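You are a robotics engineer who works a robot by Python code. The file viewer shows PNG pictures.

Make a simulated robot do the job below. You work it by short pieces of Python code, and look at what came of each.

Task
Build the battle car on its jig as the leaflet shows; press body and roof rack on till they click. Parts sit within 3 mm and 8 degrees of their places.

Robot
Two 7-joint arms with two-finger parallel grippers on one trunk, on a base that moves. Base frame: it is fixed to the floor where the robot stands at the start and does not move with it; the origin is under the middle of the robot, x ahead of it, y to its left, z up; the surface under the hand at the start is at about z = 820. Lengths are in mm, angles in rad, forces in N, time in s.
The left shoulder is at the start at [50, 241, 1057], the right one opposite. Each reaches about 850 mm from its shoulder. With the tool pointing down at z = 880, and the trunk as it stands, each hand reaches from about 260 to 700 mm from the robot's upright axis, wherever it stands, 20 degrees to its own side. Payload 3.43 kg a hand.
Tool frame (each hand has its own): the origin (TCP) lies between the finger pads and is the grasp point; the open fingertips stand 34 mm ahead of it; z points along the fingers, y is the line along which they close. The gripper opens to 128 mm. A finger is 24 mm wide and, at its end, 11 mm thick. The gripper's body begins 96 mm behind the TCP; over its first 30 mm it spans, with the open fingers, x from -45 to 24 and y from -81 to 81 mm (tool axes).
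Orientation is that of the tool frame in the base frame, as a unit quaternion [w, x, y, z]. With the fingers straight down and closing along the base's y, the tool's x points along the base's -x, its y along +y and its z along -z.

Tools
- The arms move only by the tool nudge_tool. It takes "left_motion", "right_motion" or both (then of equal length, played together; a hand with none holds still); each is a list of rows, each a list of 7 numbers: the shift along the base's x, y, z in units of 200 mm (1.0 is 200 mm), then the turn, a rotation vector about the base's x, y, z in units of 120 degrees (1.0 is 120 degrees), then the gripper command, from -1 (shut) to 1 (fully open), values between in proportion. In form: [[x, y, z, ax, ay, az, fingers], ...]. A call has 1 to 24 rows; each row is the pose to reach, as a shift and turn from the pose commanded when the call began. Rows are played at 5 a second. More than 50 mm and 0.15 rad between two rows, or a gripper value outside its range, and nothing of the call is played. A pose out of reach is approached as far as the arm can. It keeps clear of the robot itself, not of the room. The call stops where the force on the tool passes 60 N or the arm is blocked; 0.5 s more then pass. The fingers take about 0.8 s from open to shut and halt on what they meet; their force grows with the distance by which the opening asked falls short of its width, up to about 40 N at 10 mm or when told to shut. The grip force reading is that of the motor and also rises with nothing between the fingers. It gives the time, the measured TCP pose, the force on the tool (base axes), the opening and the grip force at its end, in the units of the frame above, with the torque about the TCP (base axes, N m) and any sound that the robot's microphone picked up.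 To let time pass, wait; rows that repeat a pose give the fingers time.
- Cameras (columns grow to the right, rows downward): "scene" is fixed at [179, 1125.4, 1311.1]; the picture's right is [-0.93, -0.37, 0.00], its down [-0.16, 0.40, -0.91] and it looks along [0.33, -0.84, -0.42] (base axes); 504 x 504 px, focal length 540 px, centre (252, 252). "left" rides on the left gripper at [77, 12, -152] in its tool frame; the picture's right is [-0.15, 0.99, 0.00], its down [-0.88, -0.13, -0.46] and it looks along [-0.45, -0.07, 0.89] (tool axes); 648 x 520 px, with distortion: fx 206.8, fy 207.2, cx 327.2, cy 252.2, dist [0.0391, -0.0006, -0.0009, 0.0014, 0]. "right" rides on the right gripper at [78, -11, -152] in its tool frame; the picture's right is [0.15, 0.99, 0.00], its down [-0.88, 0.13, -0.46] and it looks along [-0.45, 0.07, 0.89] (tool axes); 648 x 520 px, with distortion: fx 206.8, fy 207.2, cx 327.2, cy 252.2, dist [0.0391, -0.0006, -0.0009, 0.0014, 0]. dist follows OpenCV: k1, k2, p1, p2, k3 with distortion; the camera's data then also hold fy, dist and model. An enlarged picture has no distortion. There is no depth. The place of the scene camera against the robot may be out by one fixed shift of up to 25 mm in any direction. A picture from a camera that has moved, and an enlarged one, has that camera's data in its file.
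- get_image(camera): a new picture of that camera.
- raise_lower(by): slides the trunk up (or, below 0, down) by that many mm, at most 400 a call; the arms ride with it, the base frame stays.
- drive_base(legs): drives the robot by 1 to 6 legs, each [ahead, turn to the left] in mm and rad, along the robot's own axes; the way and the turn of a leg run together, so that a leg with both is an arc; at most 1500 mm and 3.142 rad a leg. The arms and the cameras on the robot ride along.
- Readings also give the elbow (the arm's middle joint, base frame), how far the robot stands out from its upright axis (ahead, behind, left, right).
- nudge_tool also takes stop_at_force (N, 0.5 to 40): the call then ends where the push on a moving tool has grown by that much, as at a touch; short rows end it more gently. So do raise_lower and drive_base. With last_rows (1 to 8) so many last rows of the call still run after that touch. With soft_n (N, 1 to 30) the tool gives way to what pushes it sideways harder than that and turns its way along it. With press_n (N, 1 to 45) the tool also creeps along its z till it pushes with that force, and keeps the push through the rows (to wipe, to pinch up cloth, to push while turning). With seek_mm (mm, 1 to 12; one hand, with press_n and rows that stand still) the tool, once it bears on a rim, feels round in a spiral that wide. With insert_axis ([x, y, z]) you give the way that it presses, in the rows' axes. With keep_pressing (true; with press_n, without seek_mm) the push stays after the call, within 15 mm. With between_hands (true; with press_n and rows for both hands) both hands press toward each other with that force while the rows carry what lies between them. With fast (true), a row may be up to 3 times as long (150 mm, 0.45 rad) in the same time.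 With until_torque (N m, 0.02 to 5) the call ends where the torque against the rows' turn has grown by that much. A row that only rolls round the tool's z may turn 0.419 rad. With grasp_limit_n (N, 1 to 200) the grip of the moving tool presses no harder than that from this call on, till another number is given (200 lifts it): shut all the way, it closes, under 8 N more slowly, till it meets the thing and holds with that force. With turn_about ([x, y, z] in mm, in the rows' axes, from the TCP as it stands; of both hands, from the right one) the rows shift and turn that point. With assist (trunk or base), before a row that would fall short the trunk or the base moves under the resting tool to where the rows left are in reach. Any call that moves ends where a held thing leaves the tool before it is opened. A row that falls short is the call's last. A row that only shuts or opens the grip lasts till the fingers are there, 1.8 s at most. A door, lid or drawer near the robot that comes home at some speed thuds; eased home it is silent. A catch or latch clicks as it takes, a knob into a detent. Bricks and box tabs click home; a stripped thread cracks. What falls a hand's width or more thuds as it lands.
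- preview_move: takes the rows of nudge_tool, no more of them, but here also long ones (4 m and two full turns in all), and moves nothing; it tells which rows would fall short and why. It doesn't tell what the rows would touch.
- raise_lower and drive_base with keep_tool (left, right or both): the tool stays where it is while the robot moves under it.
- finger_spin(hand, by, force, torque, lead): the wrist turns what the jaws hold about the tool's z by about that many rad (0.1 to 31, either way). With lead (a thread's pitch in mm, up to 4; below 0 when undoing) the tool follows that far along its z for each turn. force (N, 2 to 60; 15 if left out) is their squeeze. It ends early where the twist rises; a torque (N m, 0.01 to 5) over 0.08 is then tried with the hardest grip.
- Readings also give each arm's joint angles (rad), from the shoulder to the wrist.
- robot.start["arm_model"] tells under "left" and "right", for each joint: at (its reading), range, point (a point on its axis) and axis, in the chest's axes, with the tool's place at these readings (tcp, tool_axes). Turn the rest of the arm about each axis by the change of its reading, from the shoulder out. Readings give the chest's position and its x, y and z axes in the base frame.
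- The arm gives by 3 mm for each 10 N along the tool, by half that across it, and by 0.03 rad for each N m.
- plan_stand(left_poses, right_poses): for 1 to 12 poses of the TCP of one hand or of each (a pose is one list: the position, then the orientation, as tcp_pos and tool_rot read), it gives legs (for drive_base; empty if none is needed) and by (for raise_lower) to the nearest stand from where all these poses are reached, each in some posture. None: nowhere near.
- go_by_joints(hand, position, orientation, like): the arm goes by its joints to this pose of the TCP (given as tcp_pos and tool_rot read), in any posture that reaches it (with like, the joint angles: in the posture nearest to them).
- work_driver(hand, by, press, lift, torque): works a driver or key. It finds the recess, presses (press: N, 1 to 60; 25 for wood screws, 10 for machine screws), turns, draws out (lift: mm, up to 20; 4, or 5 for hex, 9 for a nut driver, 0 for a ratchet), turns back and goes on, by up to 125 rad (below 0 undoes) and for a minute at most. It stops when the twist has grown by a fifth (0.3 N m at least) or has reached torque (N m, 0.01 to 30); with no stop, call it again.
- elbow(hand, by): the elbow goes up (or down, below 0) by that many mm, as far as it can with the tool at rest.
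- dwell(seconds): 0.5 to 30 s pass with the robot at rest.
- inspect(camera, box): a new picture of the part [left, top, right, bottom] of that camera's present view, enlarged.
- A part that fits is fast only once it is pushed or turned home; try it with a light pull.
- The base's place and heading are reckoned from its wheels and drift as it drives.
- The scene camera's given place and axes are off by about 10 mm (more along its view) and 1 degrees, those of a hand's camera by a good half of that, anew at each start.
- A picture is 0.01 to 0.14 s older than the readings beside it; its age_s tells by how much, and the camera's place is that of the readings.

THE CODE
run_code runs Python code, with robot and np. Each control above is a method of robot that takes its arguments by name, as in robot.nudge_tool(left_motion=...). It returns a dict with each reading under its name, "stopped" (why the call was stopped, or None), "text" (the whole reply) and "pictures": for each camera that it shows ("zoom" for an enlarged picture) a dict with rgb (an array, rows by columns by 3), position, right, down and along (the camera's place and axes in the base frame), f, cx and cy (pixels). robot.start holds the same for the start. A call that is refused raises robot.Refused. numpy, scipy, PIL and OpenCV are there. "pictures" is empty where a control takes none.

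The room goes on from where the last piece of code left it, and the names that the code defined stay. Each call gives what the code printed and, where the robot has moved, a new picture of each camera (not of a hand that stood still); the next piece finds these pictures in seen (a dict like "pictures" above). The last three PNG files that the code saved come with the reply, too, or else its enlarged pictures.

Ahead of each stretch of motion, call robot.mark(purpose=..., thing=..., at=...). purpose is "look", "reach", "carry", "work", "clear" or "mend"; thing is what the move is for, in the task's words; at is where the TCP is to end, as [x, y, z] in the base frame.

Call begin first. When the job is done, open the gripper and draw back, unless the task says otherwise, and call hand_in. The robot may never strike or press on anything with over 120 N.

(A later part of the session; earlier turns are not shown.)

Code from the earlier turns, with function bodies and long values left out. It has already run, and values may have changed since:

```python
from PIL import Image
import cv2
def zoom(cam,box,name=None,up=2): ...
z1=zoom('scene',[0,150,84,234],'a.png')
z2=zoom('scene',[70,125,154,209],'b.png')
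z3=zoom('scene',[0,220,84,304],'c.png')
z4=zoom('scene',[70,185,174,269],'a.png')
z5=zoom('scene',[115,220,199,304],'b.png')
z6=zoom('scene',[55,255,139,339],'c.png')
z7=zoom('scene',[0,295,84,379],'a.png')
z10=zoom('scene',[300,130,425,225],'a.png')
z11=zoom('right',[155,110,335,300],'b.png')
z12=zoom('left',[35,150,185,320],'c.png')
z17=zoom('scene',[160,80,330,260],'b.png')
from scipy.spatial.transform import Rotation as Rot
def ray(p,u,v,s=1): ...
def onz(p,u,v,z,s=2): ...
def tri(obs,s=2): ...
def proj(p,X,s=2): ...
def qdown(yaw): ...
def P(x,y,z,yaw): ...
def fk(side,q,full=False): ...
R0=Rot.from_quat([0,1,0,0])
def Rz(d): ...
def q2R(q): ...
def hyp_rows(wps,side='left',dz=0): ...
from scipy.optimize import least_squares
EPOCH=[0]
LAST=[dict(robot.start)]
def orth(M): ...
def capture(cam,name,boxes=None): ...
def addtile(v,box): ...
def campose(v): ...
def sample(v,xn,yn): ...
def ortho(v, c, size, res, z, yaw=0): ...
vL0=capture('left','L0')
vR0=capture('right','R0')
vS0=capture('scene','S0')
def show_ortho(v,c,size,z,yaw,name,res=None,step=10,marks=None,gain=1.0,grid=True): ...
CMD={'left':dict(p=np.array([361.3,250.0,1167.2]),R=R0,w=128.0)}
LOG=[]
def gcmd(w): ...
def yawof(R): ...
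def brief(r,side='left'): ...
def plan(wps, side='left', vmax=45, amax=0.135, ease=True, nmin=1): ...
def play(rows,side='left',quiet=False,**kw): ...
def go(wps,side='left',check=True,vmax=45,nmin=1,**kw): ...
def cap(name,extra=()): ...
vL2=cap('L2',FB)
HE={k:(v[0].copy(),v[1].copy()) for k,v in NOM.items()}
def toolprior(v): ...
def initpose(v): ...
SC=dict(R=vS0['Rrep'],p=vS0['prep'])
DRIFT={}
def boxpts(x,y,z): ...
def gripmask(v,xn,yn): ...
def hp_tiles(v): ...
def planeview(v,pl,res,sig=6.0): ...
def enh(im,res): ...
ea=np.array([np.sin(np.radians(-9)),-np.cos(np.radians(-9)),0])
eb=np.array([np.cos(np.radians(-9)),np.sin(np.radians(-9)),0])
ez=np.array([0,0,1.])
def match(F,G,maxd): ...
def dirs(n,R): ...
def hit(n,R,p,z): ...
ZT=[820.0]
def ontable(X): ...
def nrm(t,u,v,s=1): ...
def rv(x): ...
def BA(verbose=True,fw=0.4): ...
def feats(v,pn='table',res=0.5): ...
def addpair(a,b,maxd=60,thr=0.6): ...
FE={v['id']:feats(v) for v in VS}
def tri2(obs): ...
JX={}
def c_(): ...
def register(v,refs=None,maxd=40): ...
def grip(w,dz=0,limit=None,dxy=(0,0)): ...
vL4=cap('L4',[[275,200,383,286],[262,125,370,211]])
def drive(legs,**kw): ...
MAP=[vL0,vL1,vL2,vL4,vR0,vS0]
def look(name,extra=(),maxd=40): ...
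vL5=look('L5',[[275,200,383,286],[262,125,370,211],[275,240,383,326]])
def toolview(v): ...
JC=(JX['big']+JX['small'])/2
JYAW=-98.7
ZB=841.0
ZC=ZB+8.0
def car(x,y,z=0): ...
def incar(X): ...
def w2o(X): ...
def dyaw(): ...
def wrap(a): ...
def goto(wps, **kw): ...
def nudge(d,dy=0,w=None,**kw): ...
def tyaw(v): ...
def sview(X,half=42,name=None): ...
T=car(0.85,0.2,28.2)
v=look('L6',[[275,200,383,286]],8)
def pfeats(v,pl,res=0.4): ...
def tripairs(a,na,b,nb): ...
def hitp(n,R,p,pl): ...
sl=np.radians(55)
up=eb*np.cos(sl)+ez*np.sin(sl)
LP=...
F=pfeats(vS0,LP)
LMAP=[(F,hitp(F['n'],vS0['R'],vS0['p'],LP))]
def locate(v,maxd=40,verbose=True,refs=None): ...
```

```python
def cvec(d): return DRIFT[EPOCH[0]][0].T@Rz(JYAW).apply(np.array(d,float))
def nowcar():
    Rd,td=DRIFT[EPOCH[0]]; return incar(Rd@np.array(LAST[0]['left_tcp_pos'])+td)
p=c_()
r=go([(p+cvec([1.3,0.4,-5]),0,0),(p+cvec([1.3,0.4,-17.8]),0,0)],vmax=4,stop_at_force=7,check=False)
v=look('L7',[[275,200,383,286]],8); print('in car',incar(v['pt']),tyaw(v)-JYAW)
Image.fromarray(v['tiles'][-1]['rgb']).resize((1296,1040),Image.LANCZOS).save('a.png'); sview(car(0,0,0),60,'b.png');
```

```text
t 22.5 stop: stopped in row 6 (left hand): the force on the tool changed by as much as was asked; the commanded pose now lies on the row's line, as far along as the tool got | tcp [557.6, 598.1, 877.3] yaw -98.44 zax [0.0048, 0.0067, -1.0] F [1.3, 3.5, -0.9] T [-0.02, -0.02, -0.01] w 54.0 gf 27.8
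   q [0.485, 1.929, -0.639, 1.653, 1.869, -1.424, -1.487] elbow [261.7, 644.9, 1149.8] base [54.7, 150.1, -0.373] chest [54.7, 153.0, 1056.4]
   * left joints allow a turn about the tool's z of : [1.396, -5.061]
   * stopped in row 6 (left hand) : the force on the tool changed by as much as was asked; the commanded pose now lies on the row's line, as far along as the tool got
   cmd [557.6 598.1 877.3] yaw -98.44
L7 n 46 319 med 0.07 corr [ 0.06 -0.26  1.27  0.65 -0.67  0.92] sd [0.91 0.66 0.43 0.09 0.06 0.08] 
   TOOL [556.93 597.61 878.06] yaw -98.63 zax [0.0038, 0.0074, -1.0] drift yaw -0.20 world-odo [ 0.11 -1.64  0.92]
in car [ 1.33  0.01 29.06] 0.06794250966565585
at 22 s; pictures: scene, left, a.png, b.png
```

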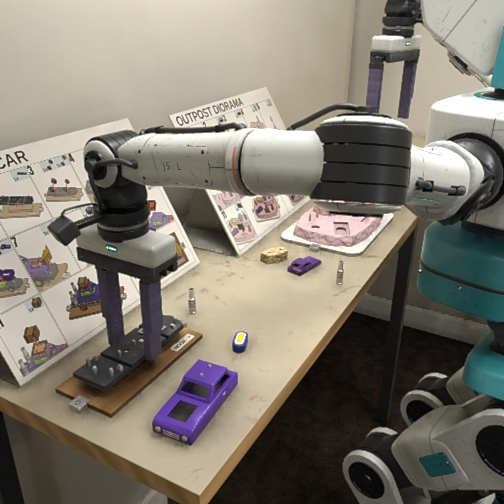

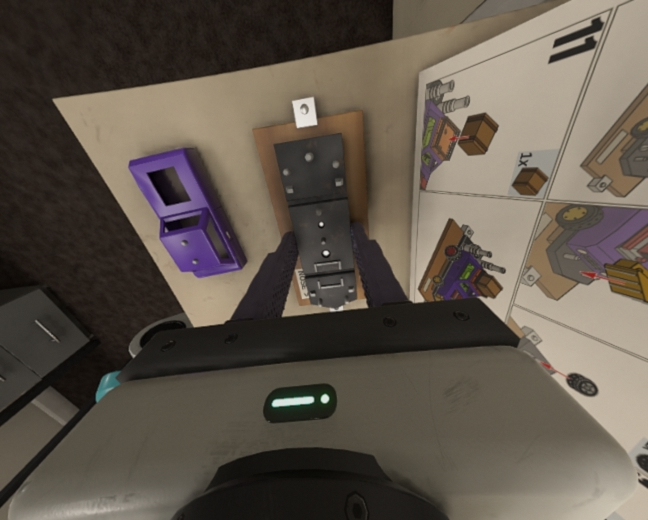

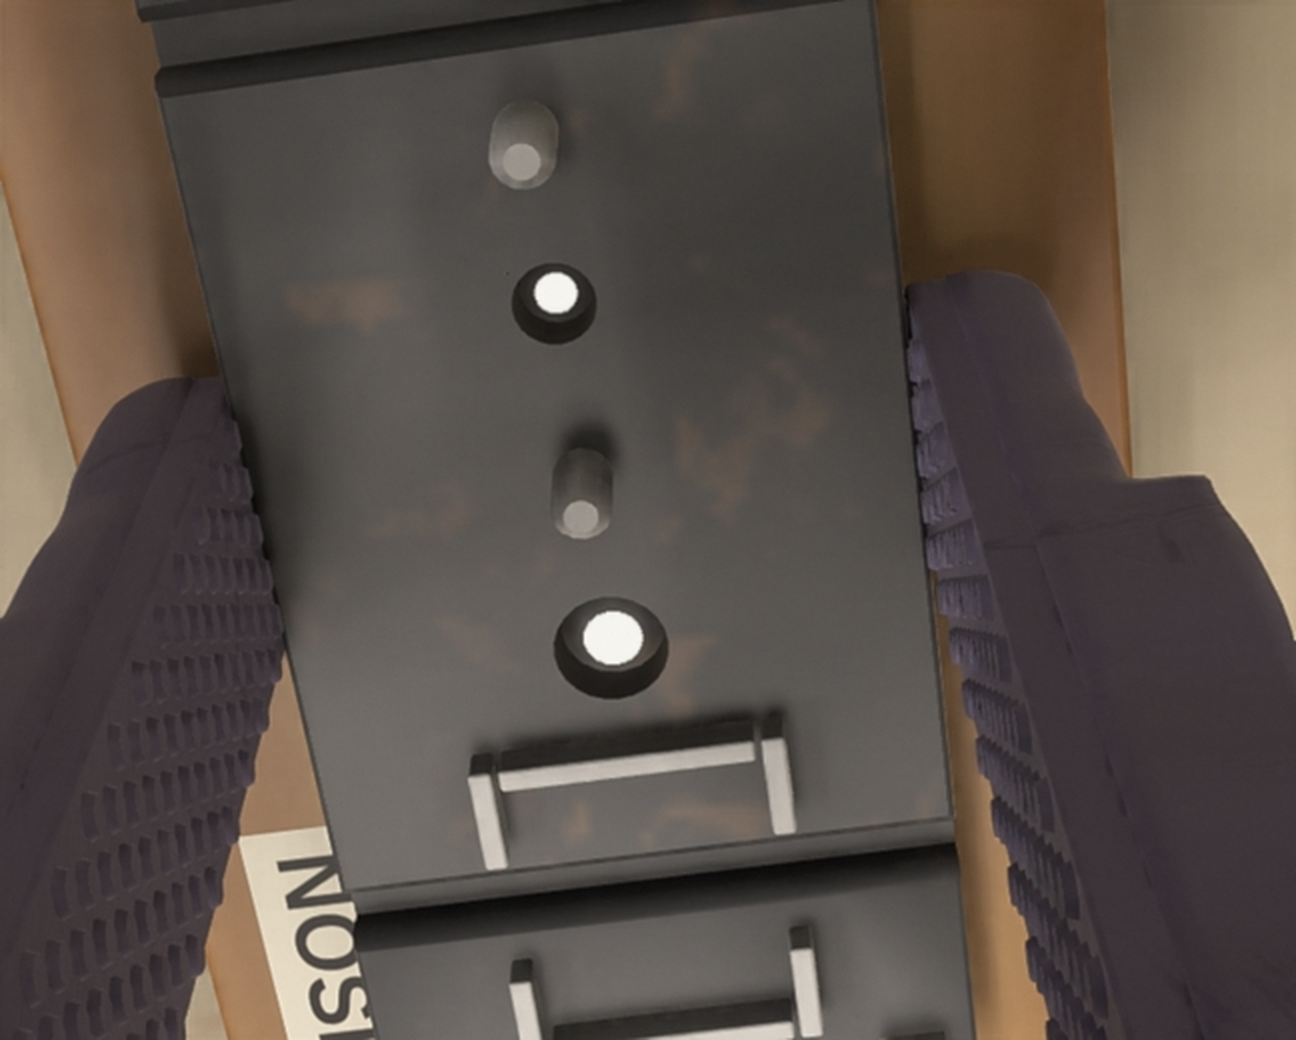

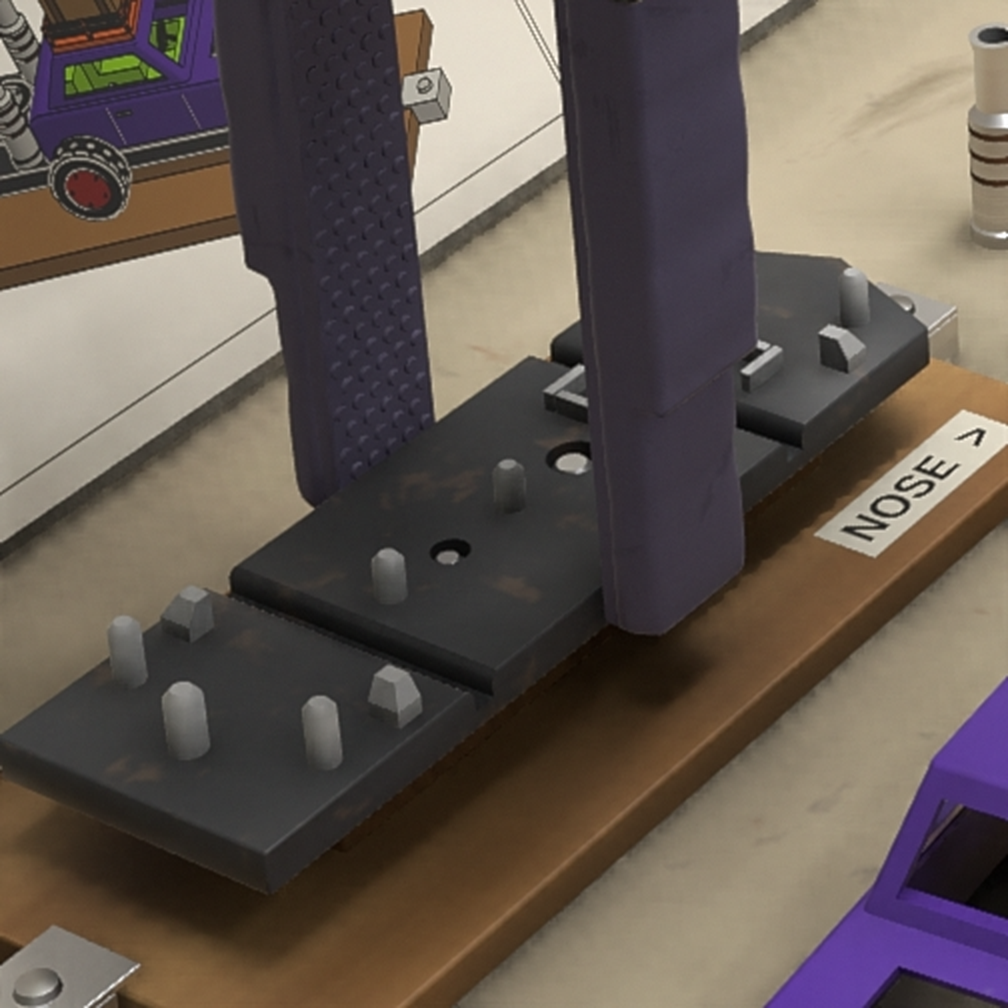

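```python
CMD['left']['R']=Rz(-98.39)*R0
def play(rows,side='left',quiet=False,**kw):
    rows=[[float(a) for a in r] for r in rows]
    r=robot.nudge_tool(**{side+'_motion':rows},**kw); LAST[0]=r; c=CMD[side]; l=rows[-1]
    if r['stopped'] or 'press_n' in kw or 'soft_n' in kw:
        Pp=np.vstack([[0,0,0]]+[np.array(q[:3])*200 for q in rows]+[np.array(rows[-1][:3])*200+[0,0,-30*('press_n' in kw)]])+c['p']; m=np.array(r[side+'_tcp_pos'])
        D=np.vstack([np.linspace(Pp[i],Pp[i+1],60) for i in range(len(Pp)-1)]); k=np.argmin(np.linalg.norm(D-m,axis=1)); c['p']=D[k]; l=rows[min(k//60,len(rows)-1)]
    else: c['p']=c['p']+np.array(l[:3])*200
    c['R']=Rot.from_rotvec(np.radians(np.array(l[3:6])*120))*c['R']; c['w']=(l[6]+1)*64
    LOG.append((rows,kw,{k:v for k,v in r.items() if k!='pictures'}))
    if not quiet: brief(r,side); print('   cmd',c['p'],'yaw %.2f'%yawof(c['R']))
    return r
vR2=capture('right','R2'); 
for b in ([180,155,288,241],[235,165,343,251],[225,225,333,311]): addtile(vR2,b)
locate(vR2); vR0['tiles'].append(z11); vL0['tiles'].append(z12); MAP.append(vR2)
oa=show_ortho(vR0,(400,-265),(280,330),833,-9,'a.png',step=20)
ob=show_ortho(vR2,(400,-265),(280,330),833,-9,'b.png',step=20)
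oc=show_ortho(vL0,(400,-265),(280,330),833,-9,'c.png',step=20)
```

```text
R2 n 671 0 med 0.16 corr [ 0.44 -0.47 -1.28 -2.1   0.91 -0.07] sd [0.27 0.42 0.11 0.12 0.12 0.06] 
   TOOL [ 327.81  -96.33 1075.4 ] yaw -21.13 zax [0.0011, 0.0012, -1.0] drift yaw -0.27 world-odo [-4.4   0.06 -0.07]
at 22 s; pictures: a.png, b.png, c.png
```

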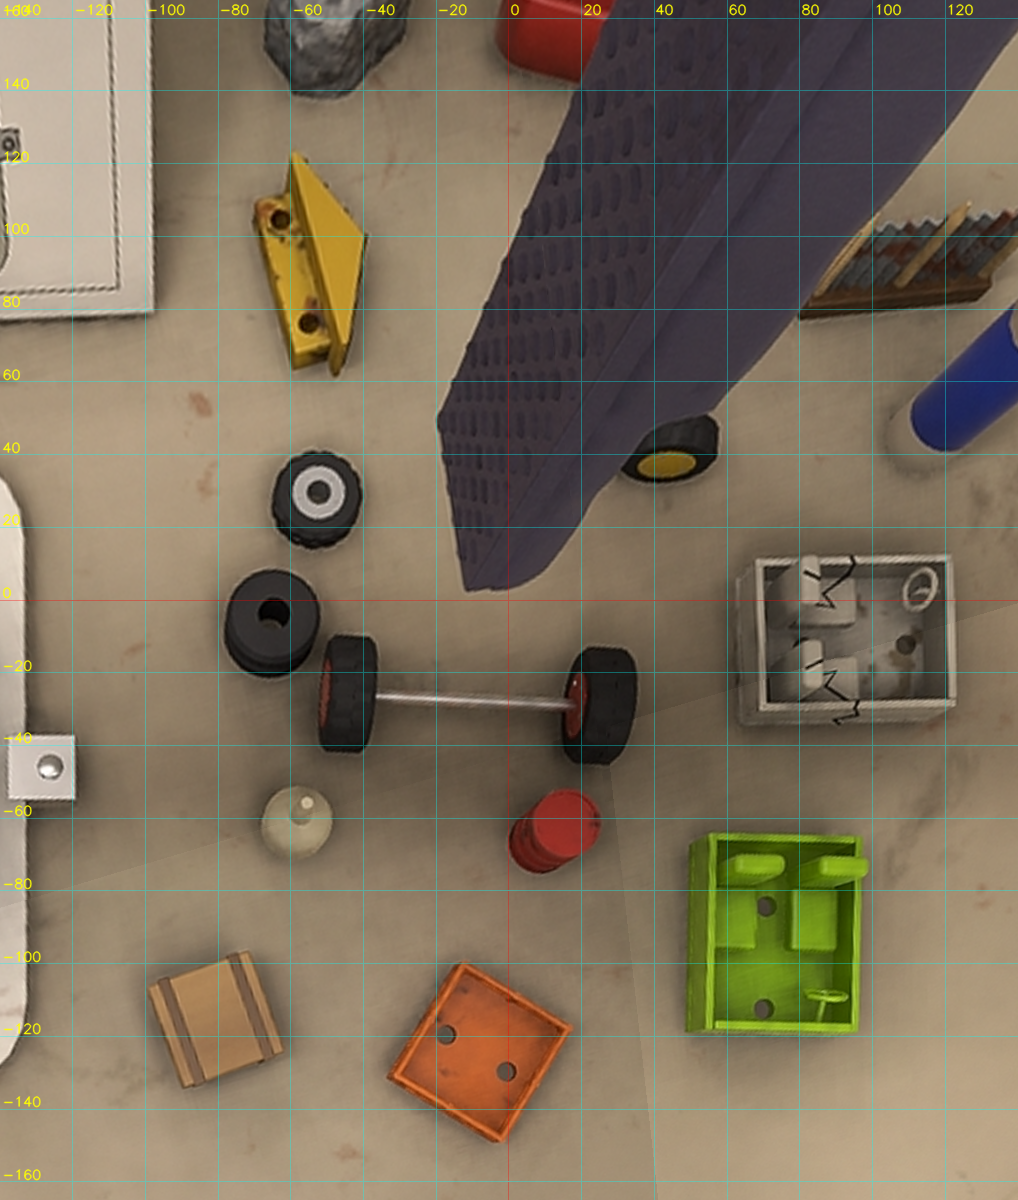

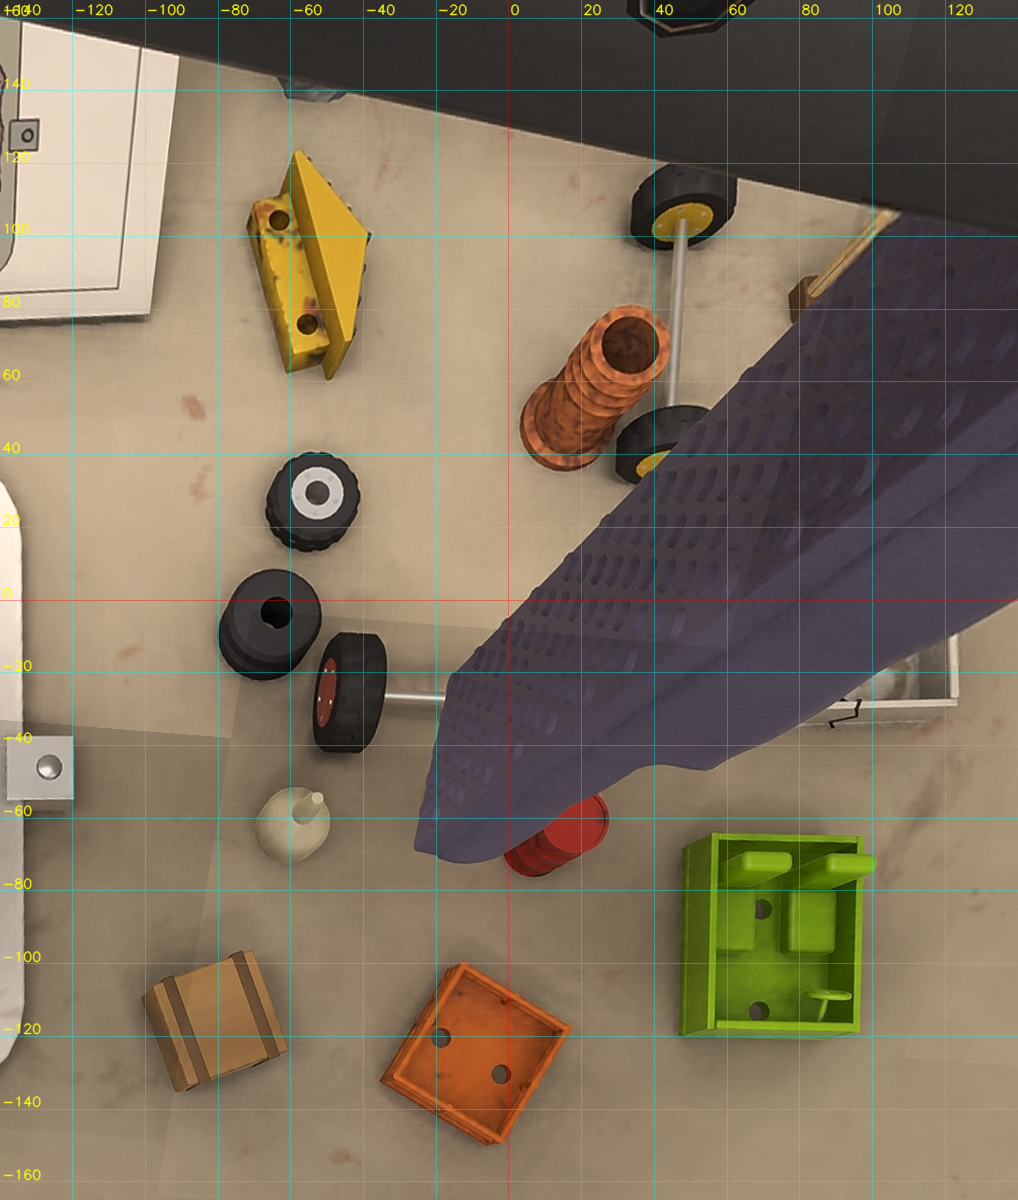

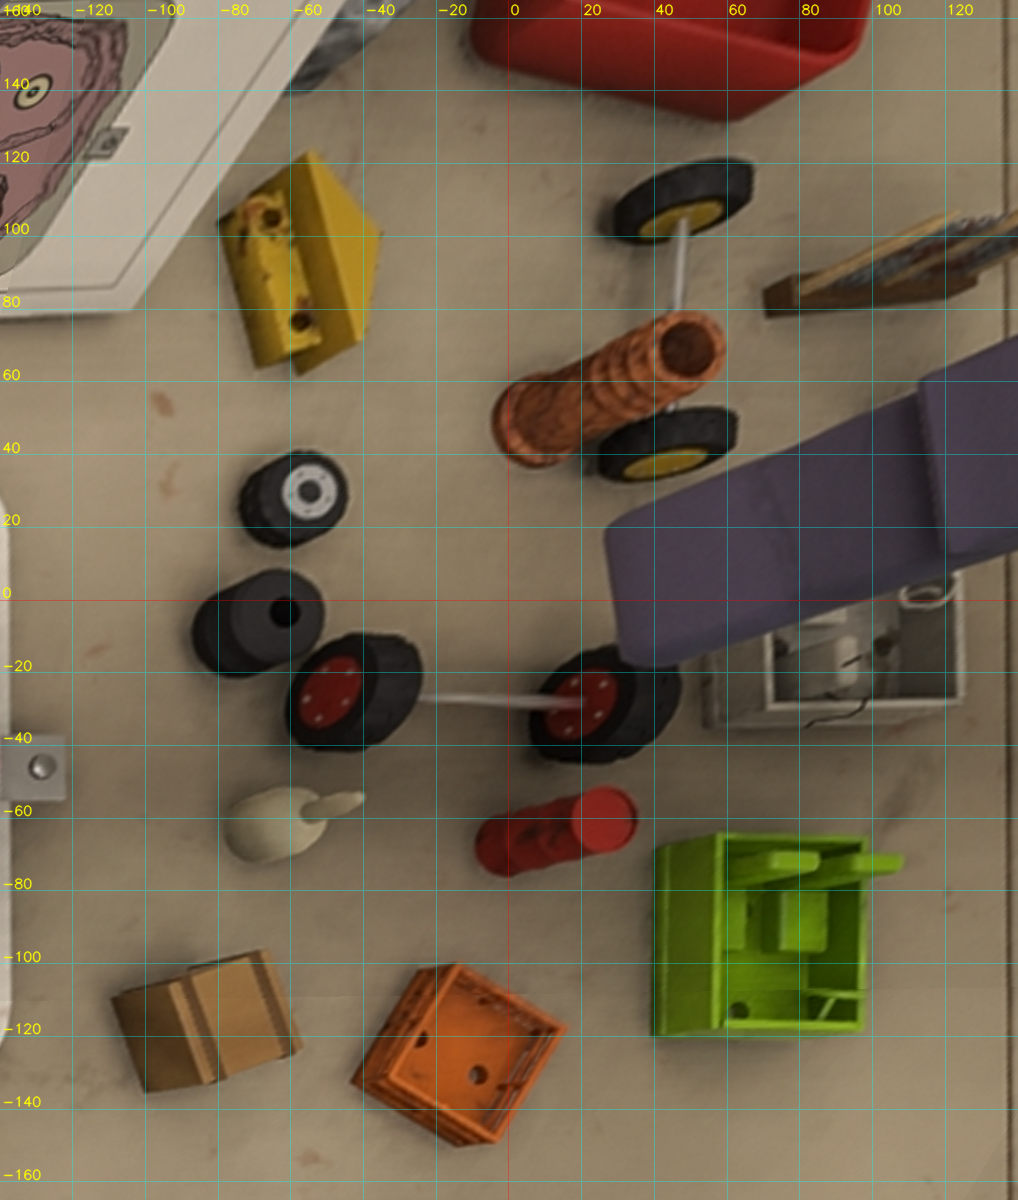

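```python
def far(a,b,z): return np.array([400,-265,0])+a*ea+b*eb+z*ez
def infar(X): d=np.array(X)-[400,-265,0]; return np.array([d@ea,d@eb,d[2]])
sl=np.radians(60); a_=Rz(2).apply(ea); up=Rz(2).apply(eb)*np.cos(sl)+ez*np.sin(sl)
DP=(far(-305,76,822)+110*up,a_,up,(400,200))
for it in range(3):
    XX=[]; Fs={v['name']:pfeats(v,DP) for v in (vL0,vL2,vR0,vS0)}
    for a,b in ((vL0,vR0),(vL0,vS0),(vL2,vS0)):
        F,G=Fs[a['name']],Fs[b['name']]; m=np.array(match(F,G,80 if it==0 else 6))
        if len(m)==0: continue
        X,e=tripairs(a,F['n'][m[:,0]],b,G['n'][m[:,1]]); k=e<1.0; XX.append(X[k])
    X=np.vstack(XX); k=np.ones(len(X),bool)
    for _ in range(5):
        c=X[k].mean(0); n=np.linalg.svd(X[k]-c,full_matrices=False)[2][2]; d=(X-c)@n; k=np.abs(d)<max(0.3,2.5*np.median(np.abs(d)))
    n*=np.sign(n[2]); a=np.cross(ez,n); a/=np.linalg.norm(a); a*=np.sign(a@ea); b=np.cross(n,a)
    DP=(DP[0]-n*((DP[0]-c)@n),a,b,DP[3]); print(len(X),n,np.degrees(np.arccos(n[2])),np.median(np.abs(d)))
def onpl(v,t,u,w,pl,s=2):
    X=hitp(nrm(t,u,w,s)[None],v['R'],v['p'],pl)[0]; return X,np.array([(X-pl[0])@pl[1],(X-pl[0])@pl[2]])
for uv in ((80,198),(624,39),(472,983),(903,640)): X,ab=onpl(vS0,z17,*uv,DP); print('dio',X,ab,infar(X))
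sp=robot.start['pictures']['scene']
for uv in ((128,119),(199,263),(21,383)): print('car',*onpl(vS0,sp,*uv,LP,1))
for nm,pa,pc in (('tyrestack top',(274,612),(285,611)),('flame tip',(307,803),(360,798)),('spare top',(318,492),(310,491)),('barrel top',(569,821),(605,818)),('ram hole1',(280,219),(271,217)),('ram hole2',(309,323),(301,321)),('ram tip far',(296,152),(312,151)),('ram nose',(367,236),(383,234)),('crate c1',(150,987),(169,983)),('crate c3',(283,1051),(303,1048)),('cab c',(710,835),(720,833)),('cab hole',(764,1009),(739,1010)),('rack hole',(506,1071),(477,1075)),('rack c',(572,1028),(567,1028)),('shaft',(575,705),(582,703))):
    X,e=tri2([(oa,*pa),(oc,*pc)]); print(nm,infar(X),round(e,2))
for nm,pa,pc in (('pipe top',(630,346),(687,347)),('yel shaft',(681,220),(684,219))):
    X,e=tri2([(ob,*pa),(oc,*pc)]); print(nm,infar(X),round(e,2))
```

```text
417 [-0.86  0.1   0.5 ] 59.94751142461575 0.16844144050975451
426 [-0.86  0.1   0.5 ] 59.942944979865906 0.17238830022688958
429 [-0.86  0.1   0.5 ] 59.93032992444789 0.1674889038751184
dio [ 695.04  215.12 1083.43] [-209.58  191.12] [-520.37  216.3  1083.43]
dio [ 646.82 -200.8  1082.42] [209.13 189.96] [-102.03  233.74 1082.42]
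dio [546.69 233.12 825.33] [-210.58 -107.12] [-514.94   66.96  825.33]
dio [ 498.5  -182.98  824.4 ] [ 208.31 -108.19] [-96.41  84.46 824.4 ]
car [ 752.51  265.38 1080.75] [209.21 165.46]
car [605.92 290.51 823.76] [ 205.45 -131.44]
car [666.87 698.81 826.42] [-207.38 -128.37]
tyrestack top [-64.84  -4.71 836.72] 0.04
flame tip [-57.45 -59.86 850.58] 0.02
spare top [-52.04  30.99 830.16] 0.17
barrel top [ 12.92 -63.64 845.6 ] 0.07
ram hole1 [-62.51 106.94 829.74] 0.23
ram hole2 [-54.51  77.94 830.08] 0.26
ram tip far [-59.01 119.65 838.34] 0.14
ram nose [-39.73  96.97 838.33] 0.23
crate c1 [ -98.67 -106.94  839.34] 0.24
crate c3 [ -62.69 -124.47  839.77] 0.05
cab c [ 53.98 -65.36 836.64] 0.13
cab hole [  74.24 -111.53  823.65] 0.32
rack hole [   1.97 -129.25  822.48] 0.0
rack c [  17.98 -117.63  831.22] 0.09
shaft [ 17.55 -29.53 835.45] 0.19
pipe top [ 21.85  55.75 856.86] 0.48
yel shaft [ 46.93 103.79 834.08] 0.15
at 22 s; pictures: none, as the robot has not moved
```

```python
def gridbox(x,y,z,s=10):
    g=[np.linspace(a,b,max(2,int(abs(b-a)/s)+1)) for a,b in (x,y,z)]; return np.stack(np.meshgrid(*g),-1).reshape(-1,3)
def toolcloud(w):
    h=w/2; return np.vstack([gridbox((-12,12),(s*h,s*(h+11)),(3,36)) for s in (1,-1)]+[gridbox((-12,12),(s*h,s*(h+17)),(-96,5)) for s in (1,-1)]+[gridbox((-45,24),(-83,83),(-126,-96)),gridbox((-48,40),(-83,83),(-165,-126)),gridbox((55,125),(-15,45),(-205,-140)),gridbox((-50,50),(-50,50),(-280,-165),20)])
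def clearance(pos,yaw,w):
    X=(Rz(yaw)*R0).apply(toolcloud(w))+pos; out=[]
    for pl,ar,br in ((DP,(-211,210),(-112,192)),(LP,(-210,210),(-134,167))):
        d=X-pl[0]; A=d@pl[1];B=d@pl[2];Nn=d@np.cross(pl[1],pl[2])
        out.append(np.sqrt((A-np.clip(A,*ar))**2+(B-np.clip(B,*br))**2+np.maximum(Nn,0)**2).min())
    return min(out)
def o2w(X): Rd,td=DRIFT[EPOCH[0]]; return Rd@np.array(X,float)+td
def heading(): q=LAST[0]; return np.degrees(np.arctan2(q['chest axes'][0][1],q['chest axes'][0][0]))+dyaw()
def axis_(): return o2w(LAST[0]['chest position'])*[1,1,0]
def swung(X,yaw,d): A=axis_(); return A+Rz(d).apply(np.array(X,float)-A),yaw+d
def turnclear(X,yaw,w,d): return min(clearance(*swung(X,yaw,t),w) for t in np.linspace(0,d,40))
def pathclear(wps,w=None):
    p=o2w(c_()); y=yawof(CMD['left']['R'])+dyaw(); m=1e9
    for X,yw,ww in wps:
        yw=y if yw is None else y+wrap(yw-y)
        for t in np.linspace(0,1,15): m=min(m,clearance(p+(np.array(X)-p)*t,y+(yw-y)*t,w or max(ww,LAST[0]['left_gripper_width'])))
        p=np.array(X);y=yw
    return m
TP=-92; TJ=-22
Xc,yc=swung(far(-10,-55,1050),-191.6,heading()-TP); print(Xc,yc,turnclear(Xc,yc,96,TP-heading()))
robot.mark(purpose='clear',thing='chassis',at=[float(a) for a in car(1,0,100)])
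r=grip(76,-0.5); HELD=[]
r=goto([(car(1,0,100),None,80)])
v=look('L8',[[275,200,383,286],[262,125,370,211]],8)
CH=dict(big=(15.43,0,0),small=(-15.43,0,0),ramL=(73.35,15,10),ramR=(73.35,-15,10),cabF=(-0.45,0,8),cabR=(-29.4,0,8),stL=(-66.4,20,11),stR=(-66.4,-20,11),spare=(-74.35,0,11),tip=(89,0,-0.3))
o=show_ortho(v,JC,(110,200),ZC,JYAW,'a.png',marks=[(car(*CH[k]),(255,0,0)) for k in CH],gain=1.3); sview(car(0,0,0),60,'b.png');
```

```text
[ 527.06  300.22 1050.  ] -120.68998310315439 38.628789090477234
t 23.4 stop: None | tcp [556.9, 597.6, 876.7] yaw -98.28 zax [0.0056, -0.0004, -1.0] F [-0.2, -0.2, -0.5] T [0.01, 0.04, 0.03] w 76.3 gf 0.1
   q [0.494, 1.932, -0.651, 1.655, 1.878, -1.417, -1.491] elbow [263.0, 645.8, 1151.0] base [54.7, 150.1, -0.373] chest [54.5, 152.7, 1056.5]
   * left joints allow a turn about the tool's z of : [1.396, -5.061]
   cmd [557.6 598.1 876.8] yaw -98.39
t 25.0 stop: None | tcp [556.9, 601.3, 949.4] yaw -98.28 zax [0.0056, -0.0004, -1.0] F [0.7, -0.2, 0.2] T [0.04, 0.0, 0.02] w 79.1 gf 0.1
   q [0.476, 1.957, -0.449, 1.574, 1.913, -1.62, -1.515] elbow [257.7, 644.8, 1160.7] base [54.7, 150.1, -0.373] chest [54.5, 152.7, 1056.5]
   * left joints allow a turn about the tool's z of : [1.396, -4.887]
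   cmd [556.86 599.57 949.  ] yaw -98.39
L8 n 0 379 med 0.08 corr [ 0.58 -0.36 -1.51 -1.07  0.3   0.13] sd [1.04 1.16 1.25 0.15 0.23 0.2 ] 
   TOOL [556.07 600.04 950.31] yaw -98.60 zax [0.0061, -0.0005, -1.0] drift yaw -0.29 world-odo [-0.95 -1.34  0.13]
at 25 s; pictures: scene, left, a.png, b.png
```

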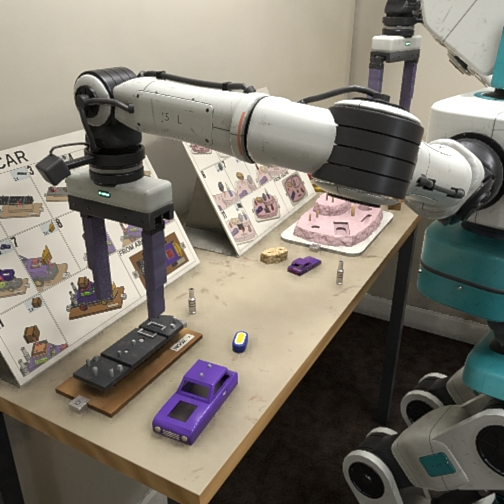

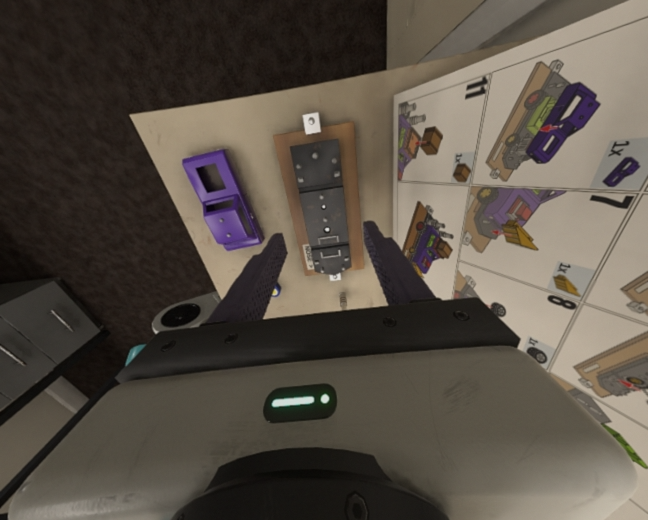

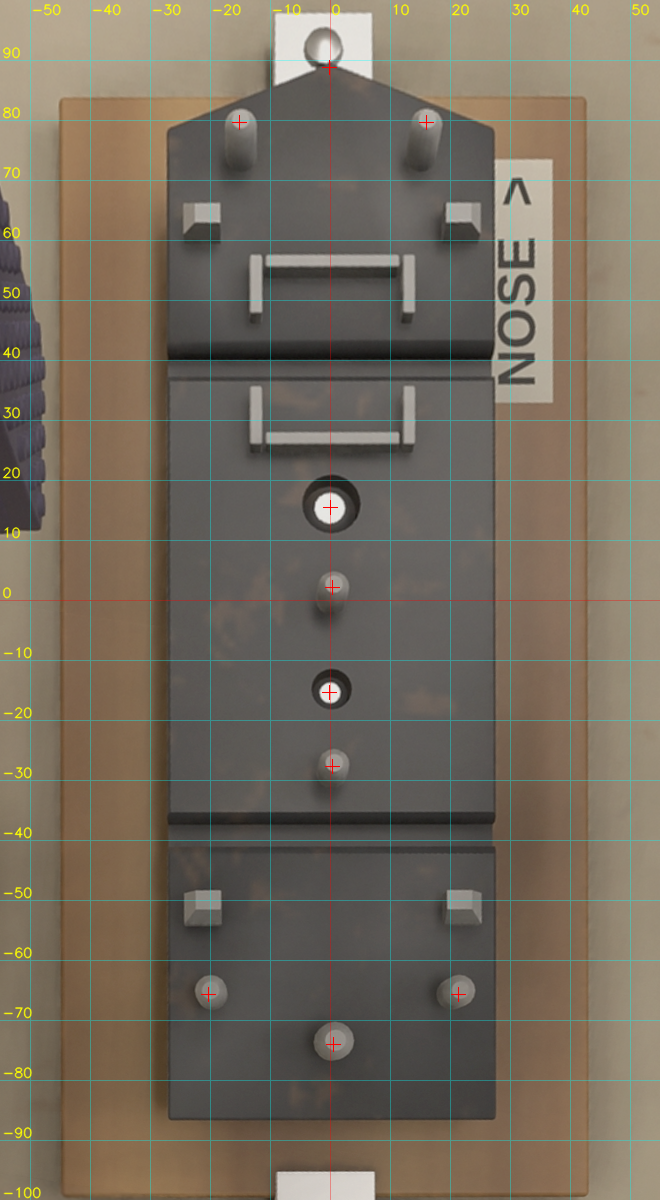

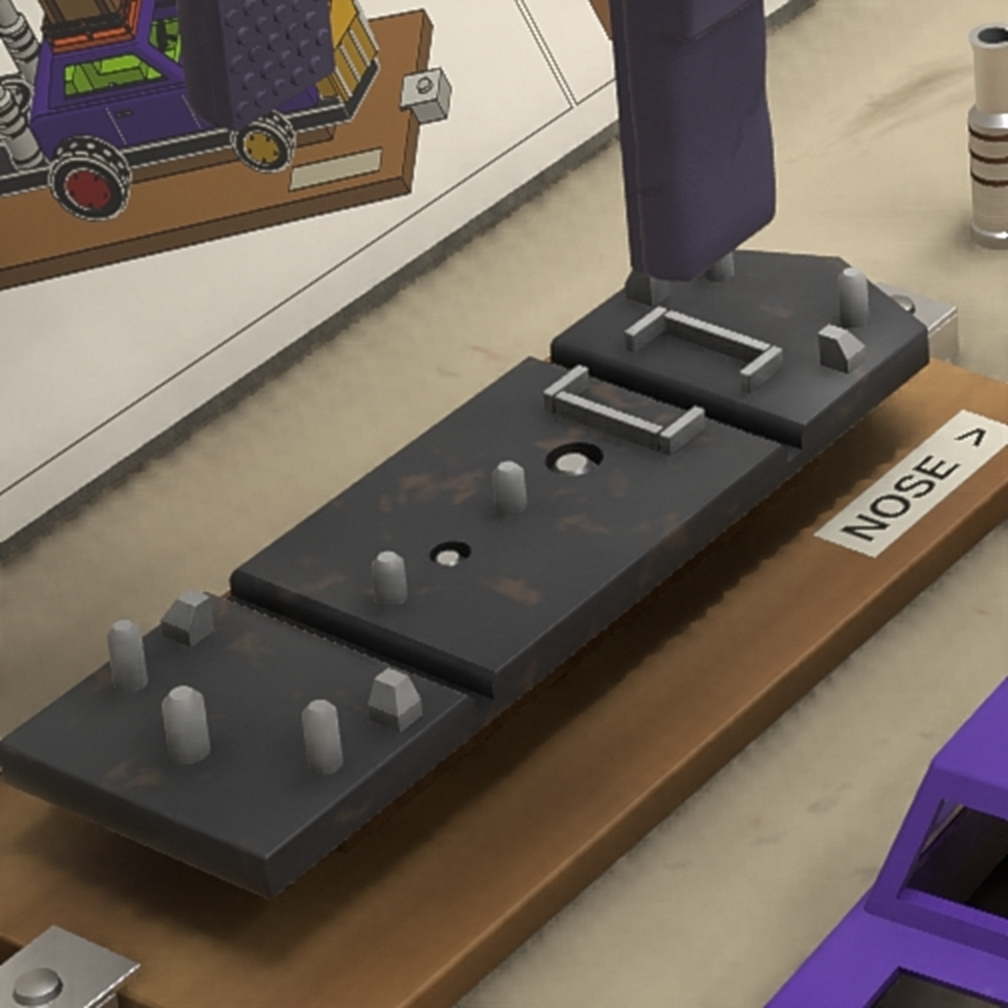

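```python
vL8=v
robot.mark(purpose='reach',thing='red rear axle',at=[float(a) for a in far(-10,-32,862)])
wps=[(Xc,yc,94)]; print(pathclear(wps))
r=goto(wps)
r=drive([[0,np.radians(TP-heading())]])
v=look('L9',[[275,170,383,256]],40)
o=show_ortho(v,(400,-265),(280,330),835.4,-9,'a.png',step=20)
```

```text
75.60083031989856
t 27.4 stop: None | tcp [528.9, 300.9, 1051.3] yaw -120.25 zax [-0.0025, -0.0037, -1.0] F [0.0, 0.0, -0.2] T [0.0, -0.01, -0.04] w 94.2 gf 0.2
   q [-0.283, 2.349, 0.592, 1.773, 2.335, -1.581, -1.18] elbow [336.5, 532.3, 1269.3] base [54.7, 150.1, -0.373] chest [54.5, 152.7, 1056.7]
   * left joints allow a turn about the tool's z of : [1.92, -4.363]
   cmd [ 529.51  301.42 1050.  ] yaw -120.40
t 30.9 stop: None | tcp [356.7, -243.7, 1050.7] yaw 169.79 zax [-0.0038, 0.0023, -1.0] F [-0.6, 0.1, -0.1] T [0.02, 0.0, -0.01] w 94.2 gf 0.0
   q [-0.283, 2.349, 0.592, 1.775, 2.335, -1.58, -1.18] elbow [508.0, 16.2, 1268.5] base [53.1, 151.2, -1.588] chest [54.6, 152.7, 1056.7]
   cmd by odometry [ 357.23 -242.48 1050.  ] 169.6558235636671 heading -90.83081365555685
L9 n 246 0 med 0.18 corr [ -0.53   0.12 -22.9   -9.27  -3.52  -0.25] sd [0.25 0.69 0.12 0.18 0.12 0.1 ] 
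   TOOL [ 341.97 -246.68 1049.93] yaw 168.21 zax [-0.0034, 0.0004, -1.0] drift yaw -1.60 world-odo [-14.43  -3.85  -0.25]
at 31 s; pictures: scene, right, left, a.png
```

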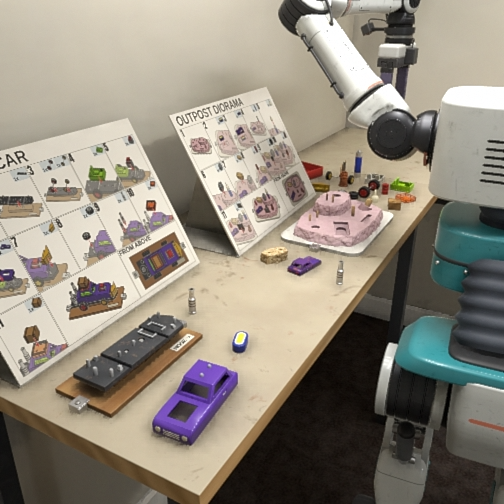

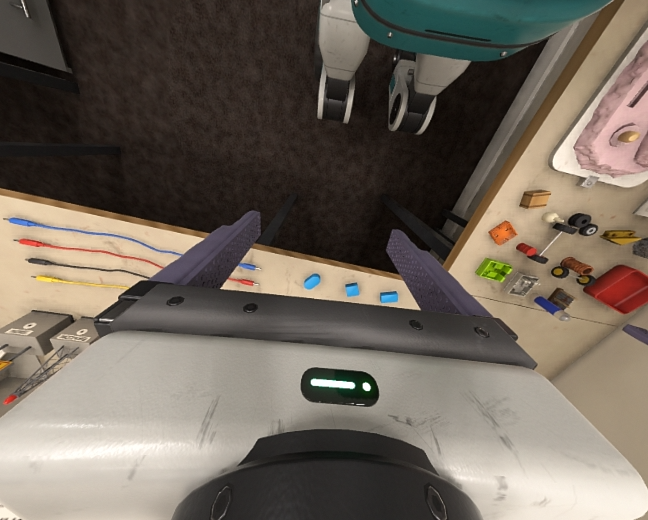

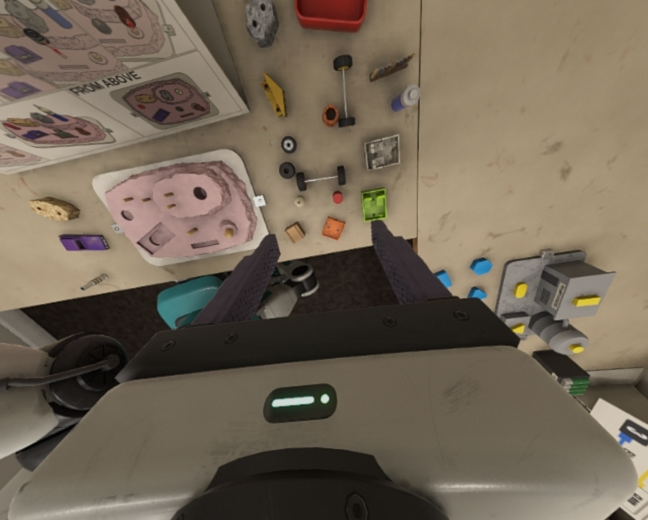

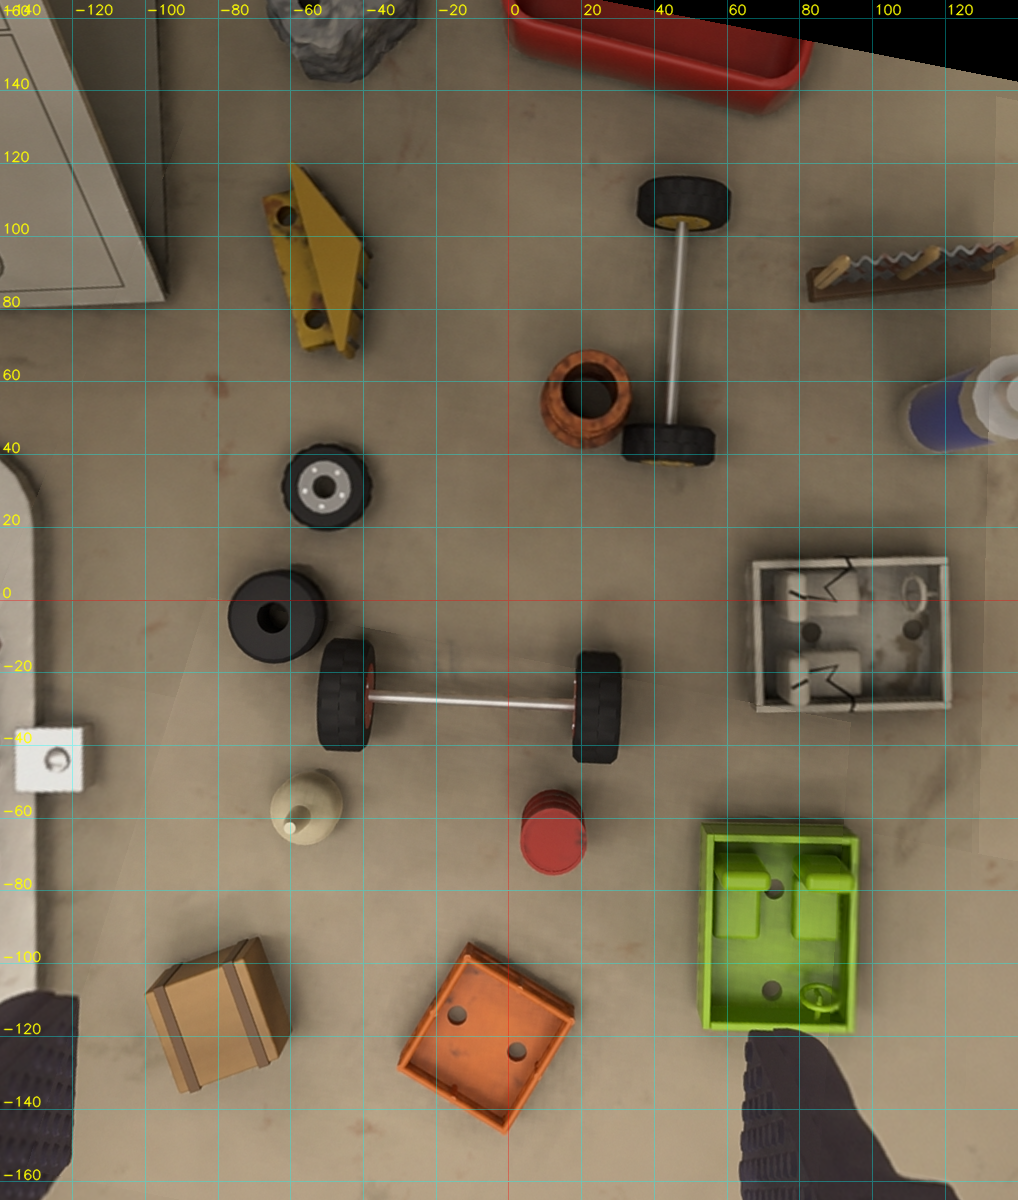

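```python
vL9=v; MAP.append(vL9)
zoom('right',[520,180,648,360],'a.png'); zoom('left',[170,0,400,120],'b.png'); zoom('left',[420,220,648,460],'c.png');
```

```text
at 31 s; pictures: a.png, b.png, c.png
```

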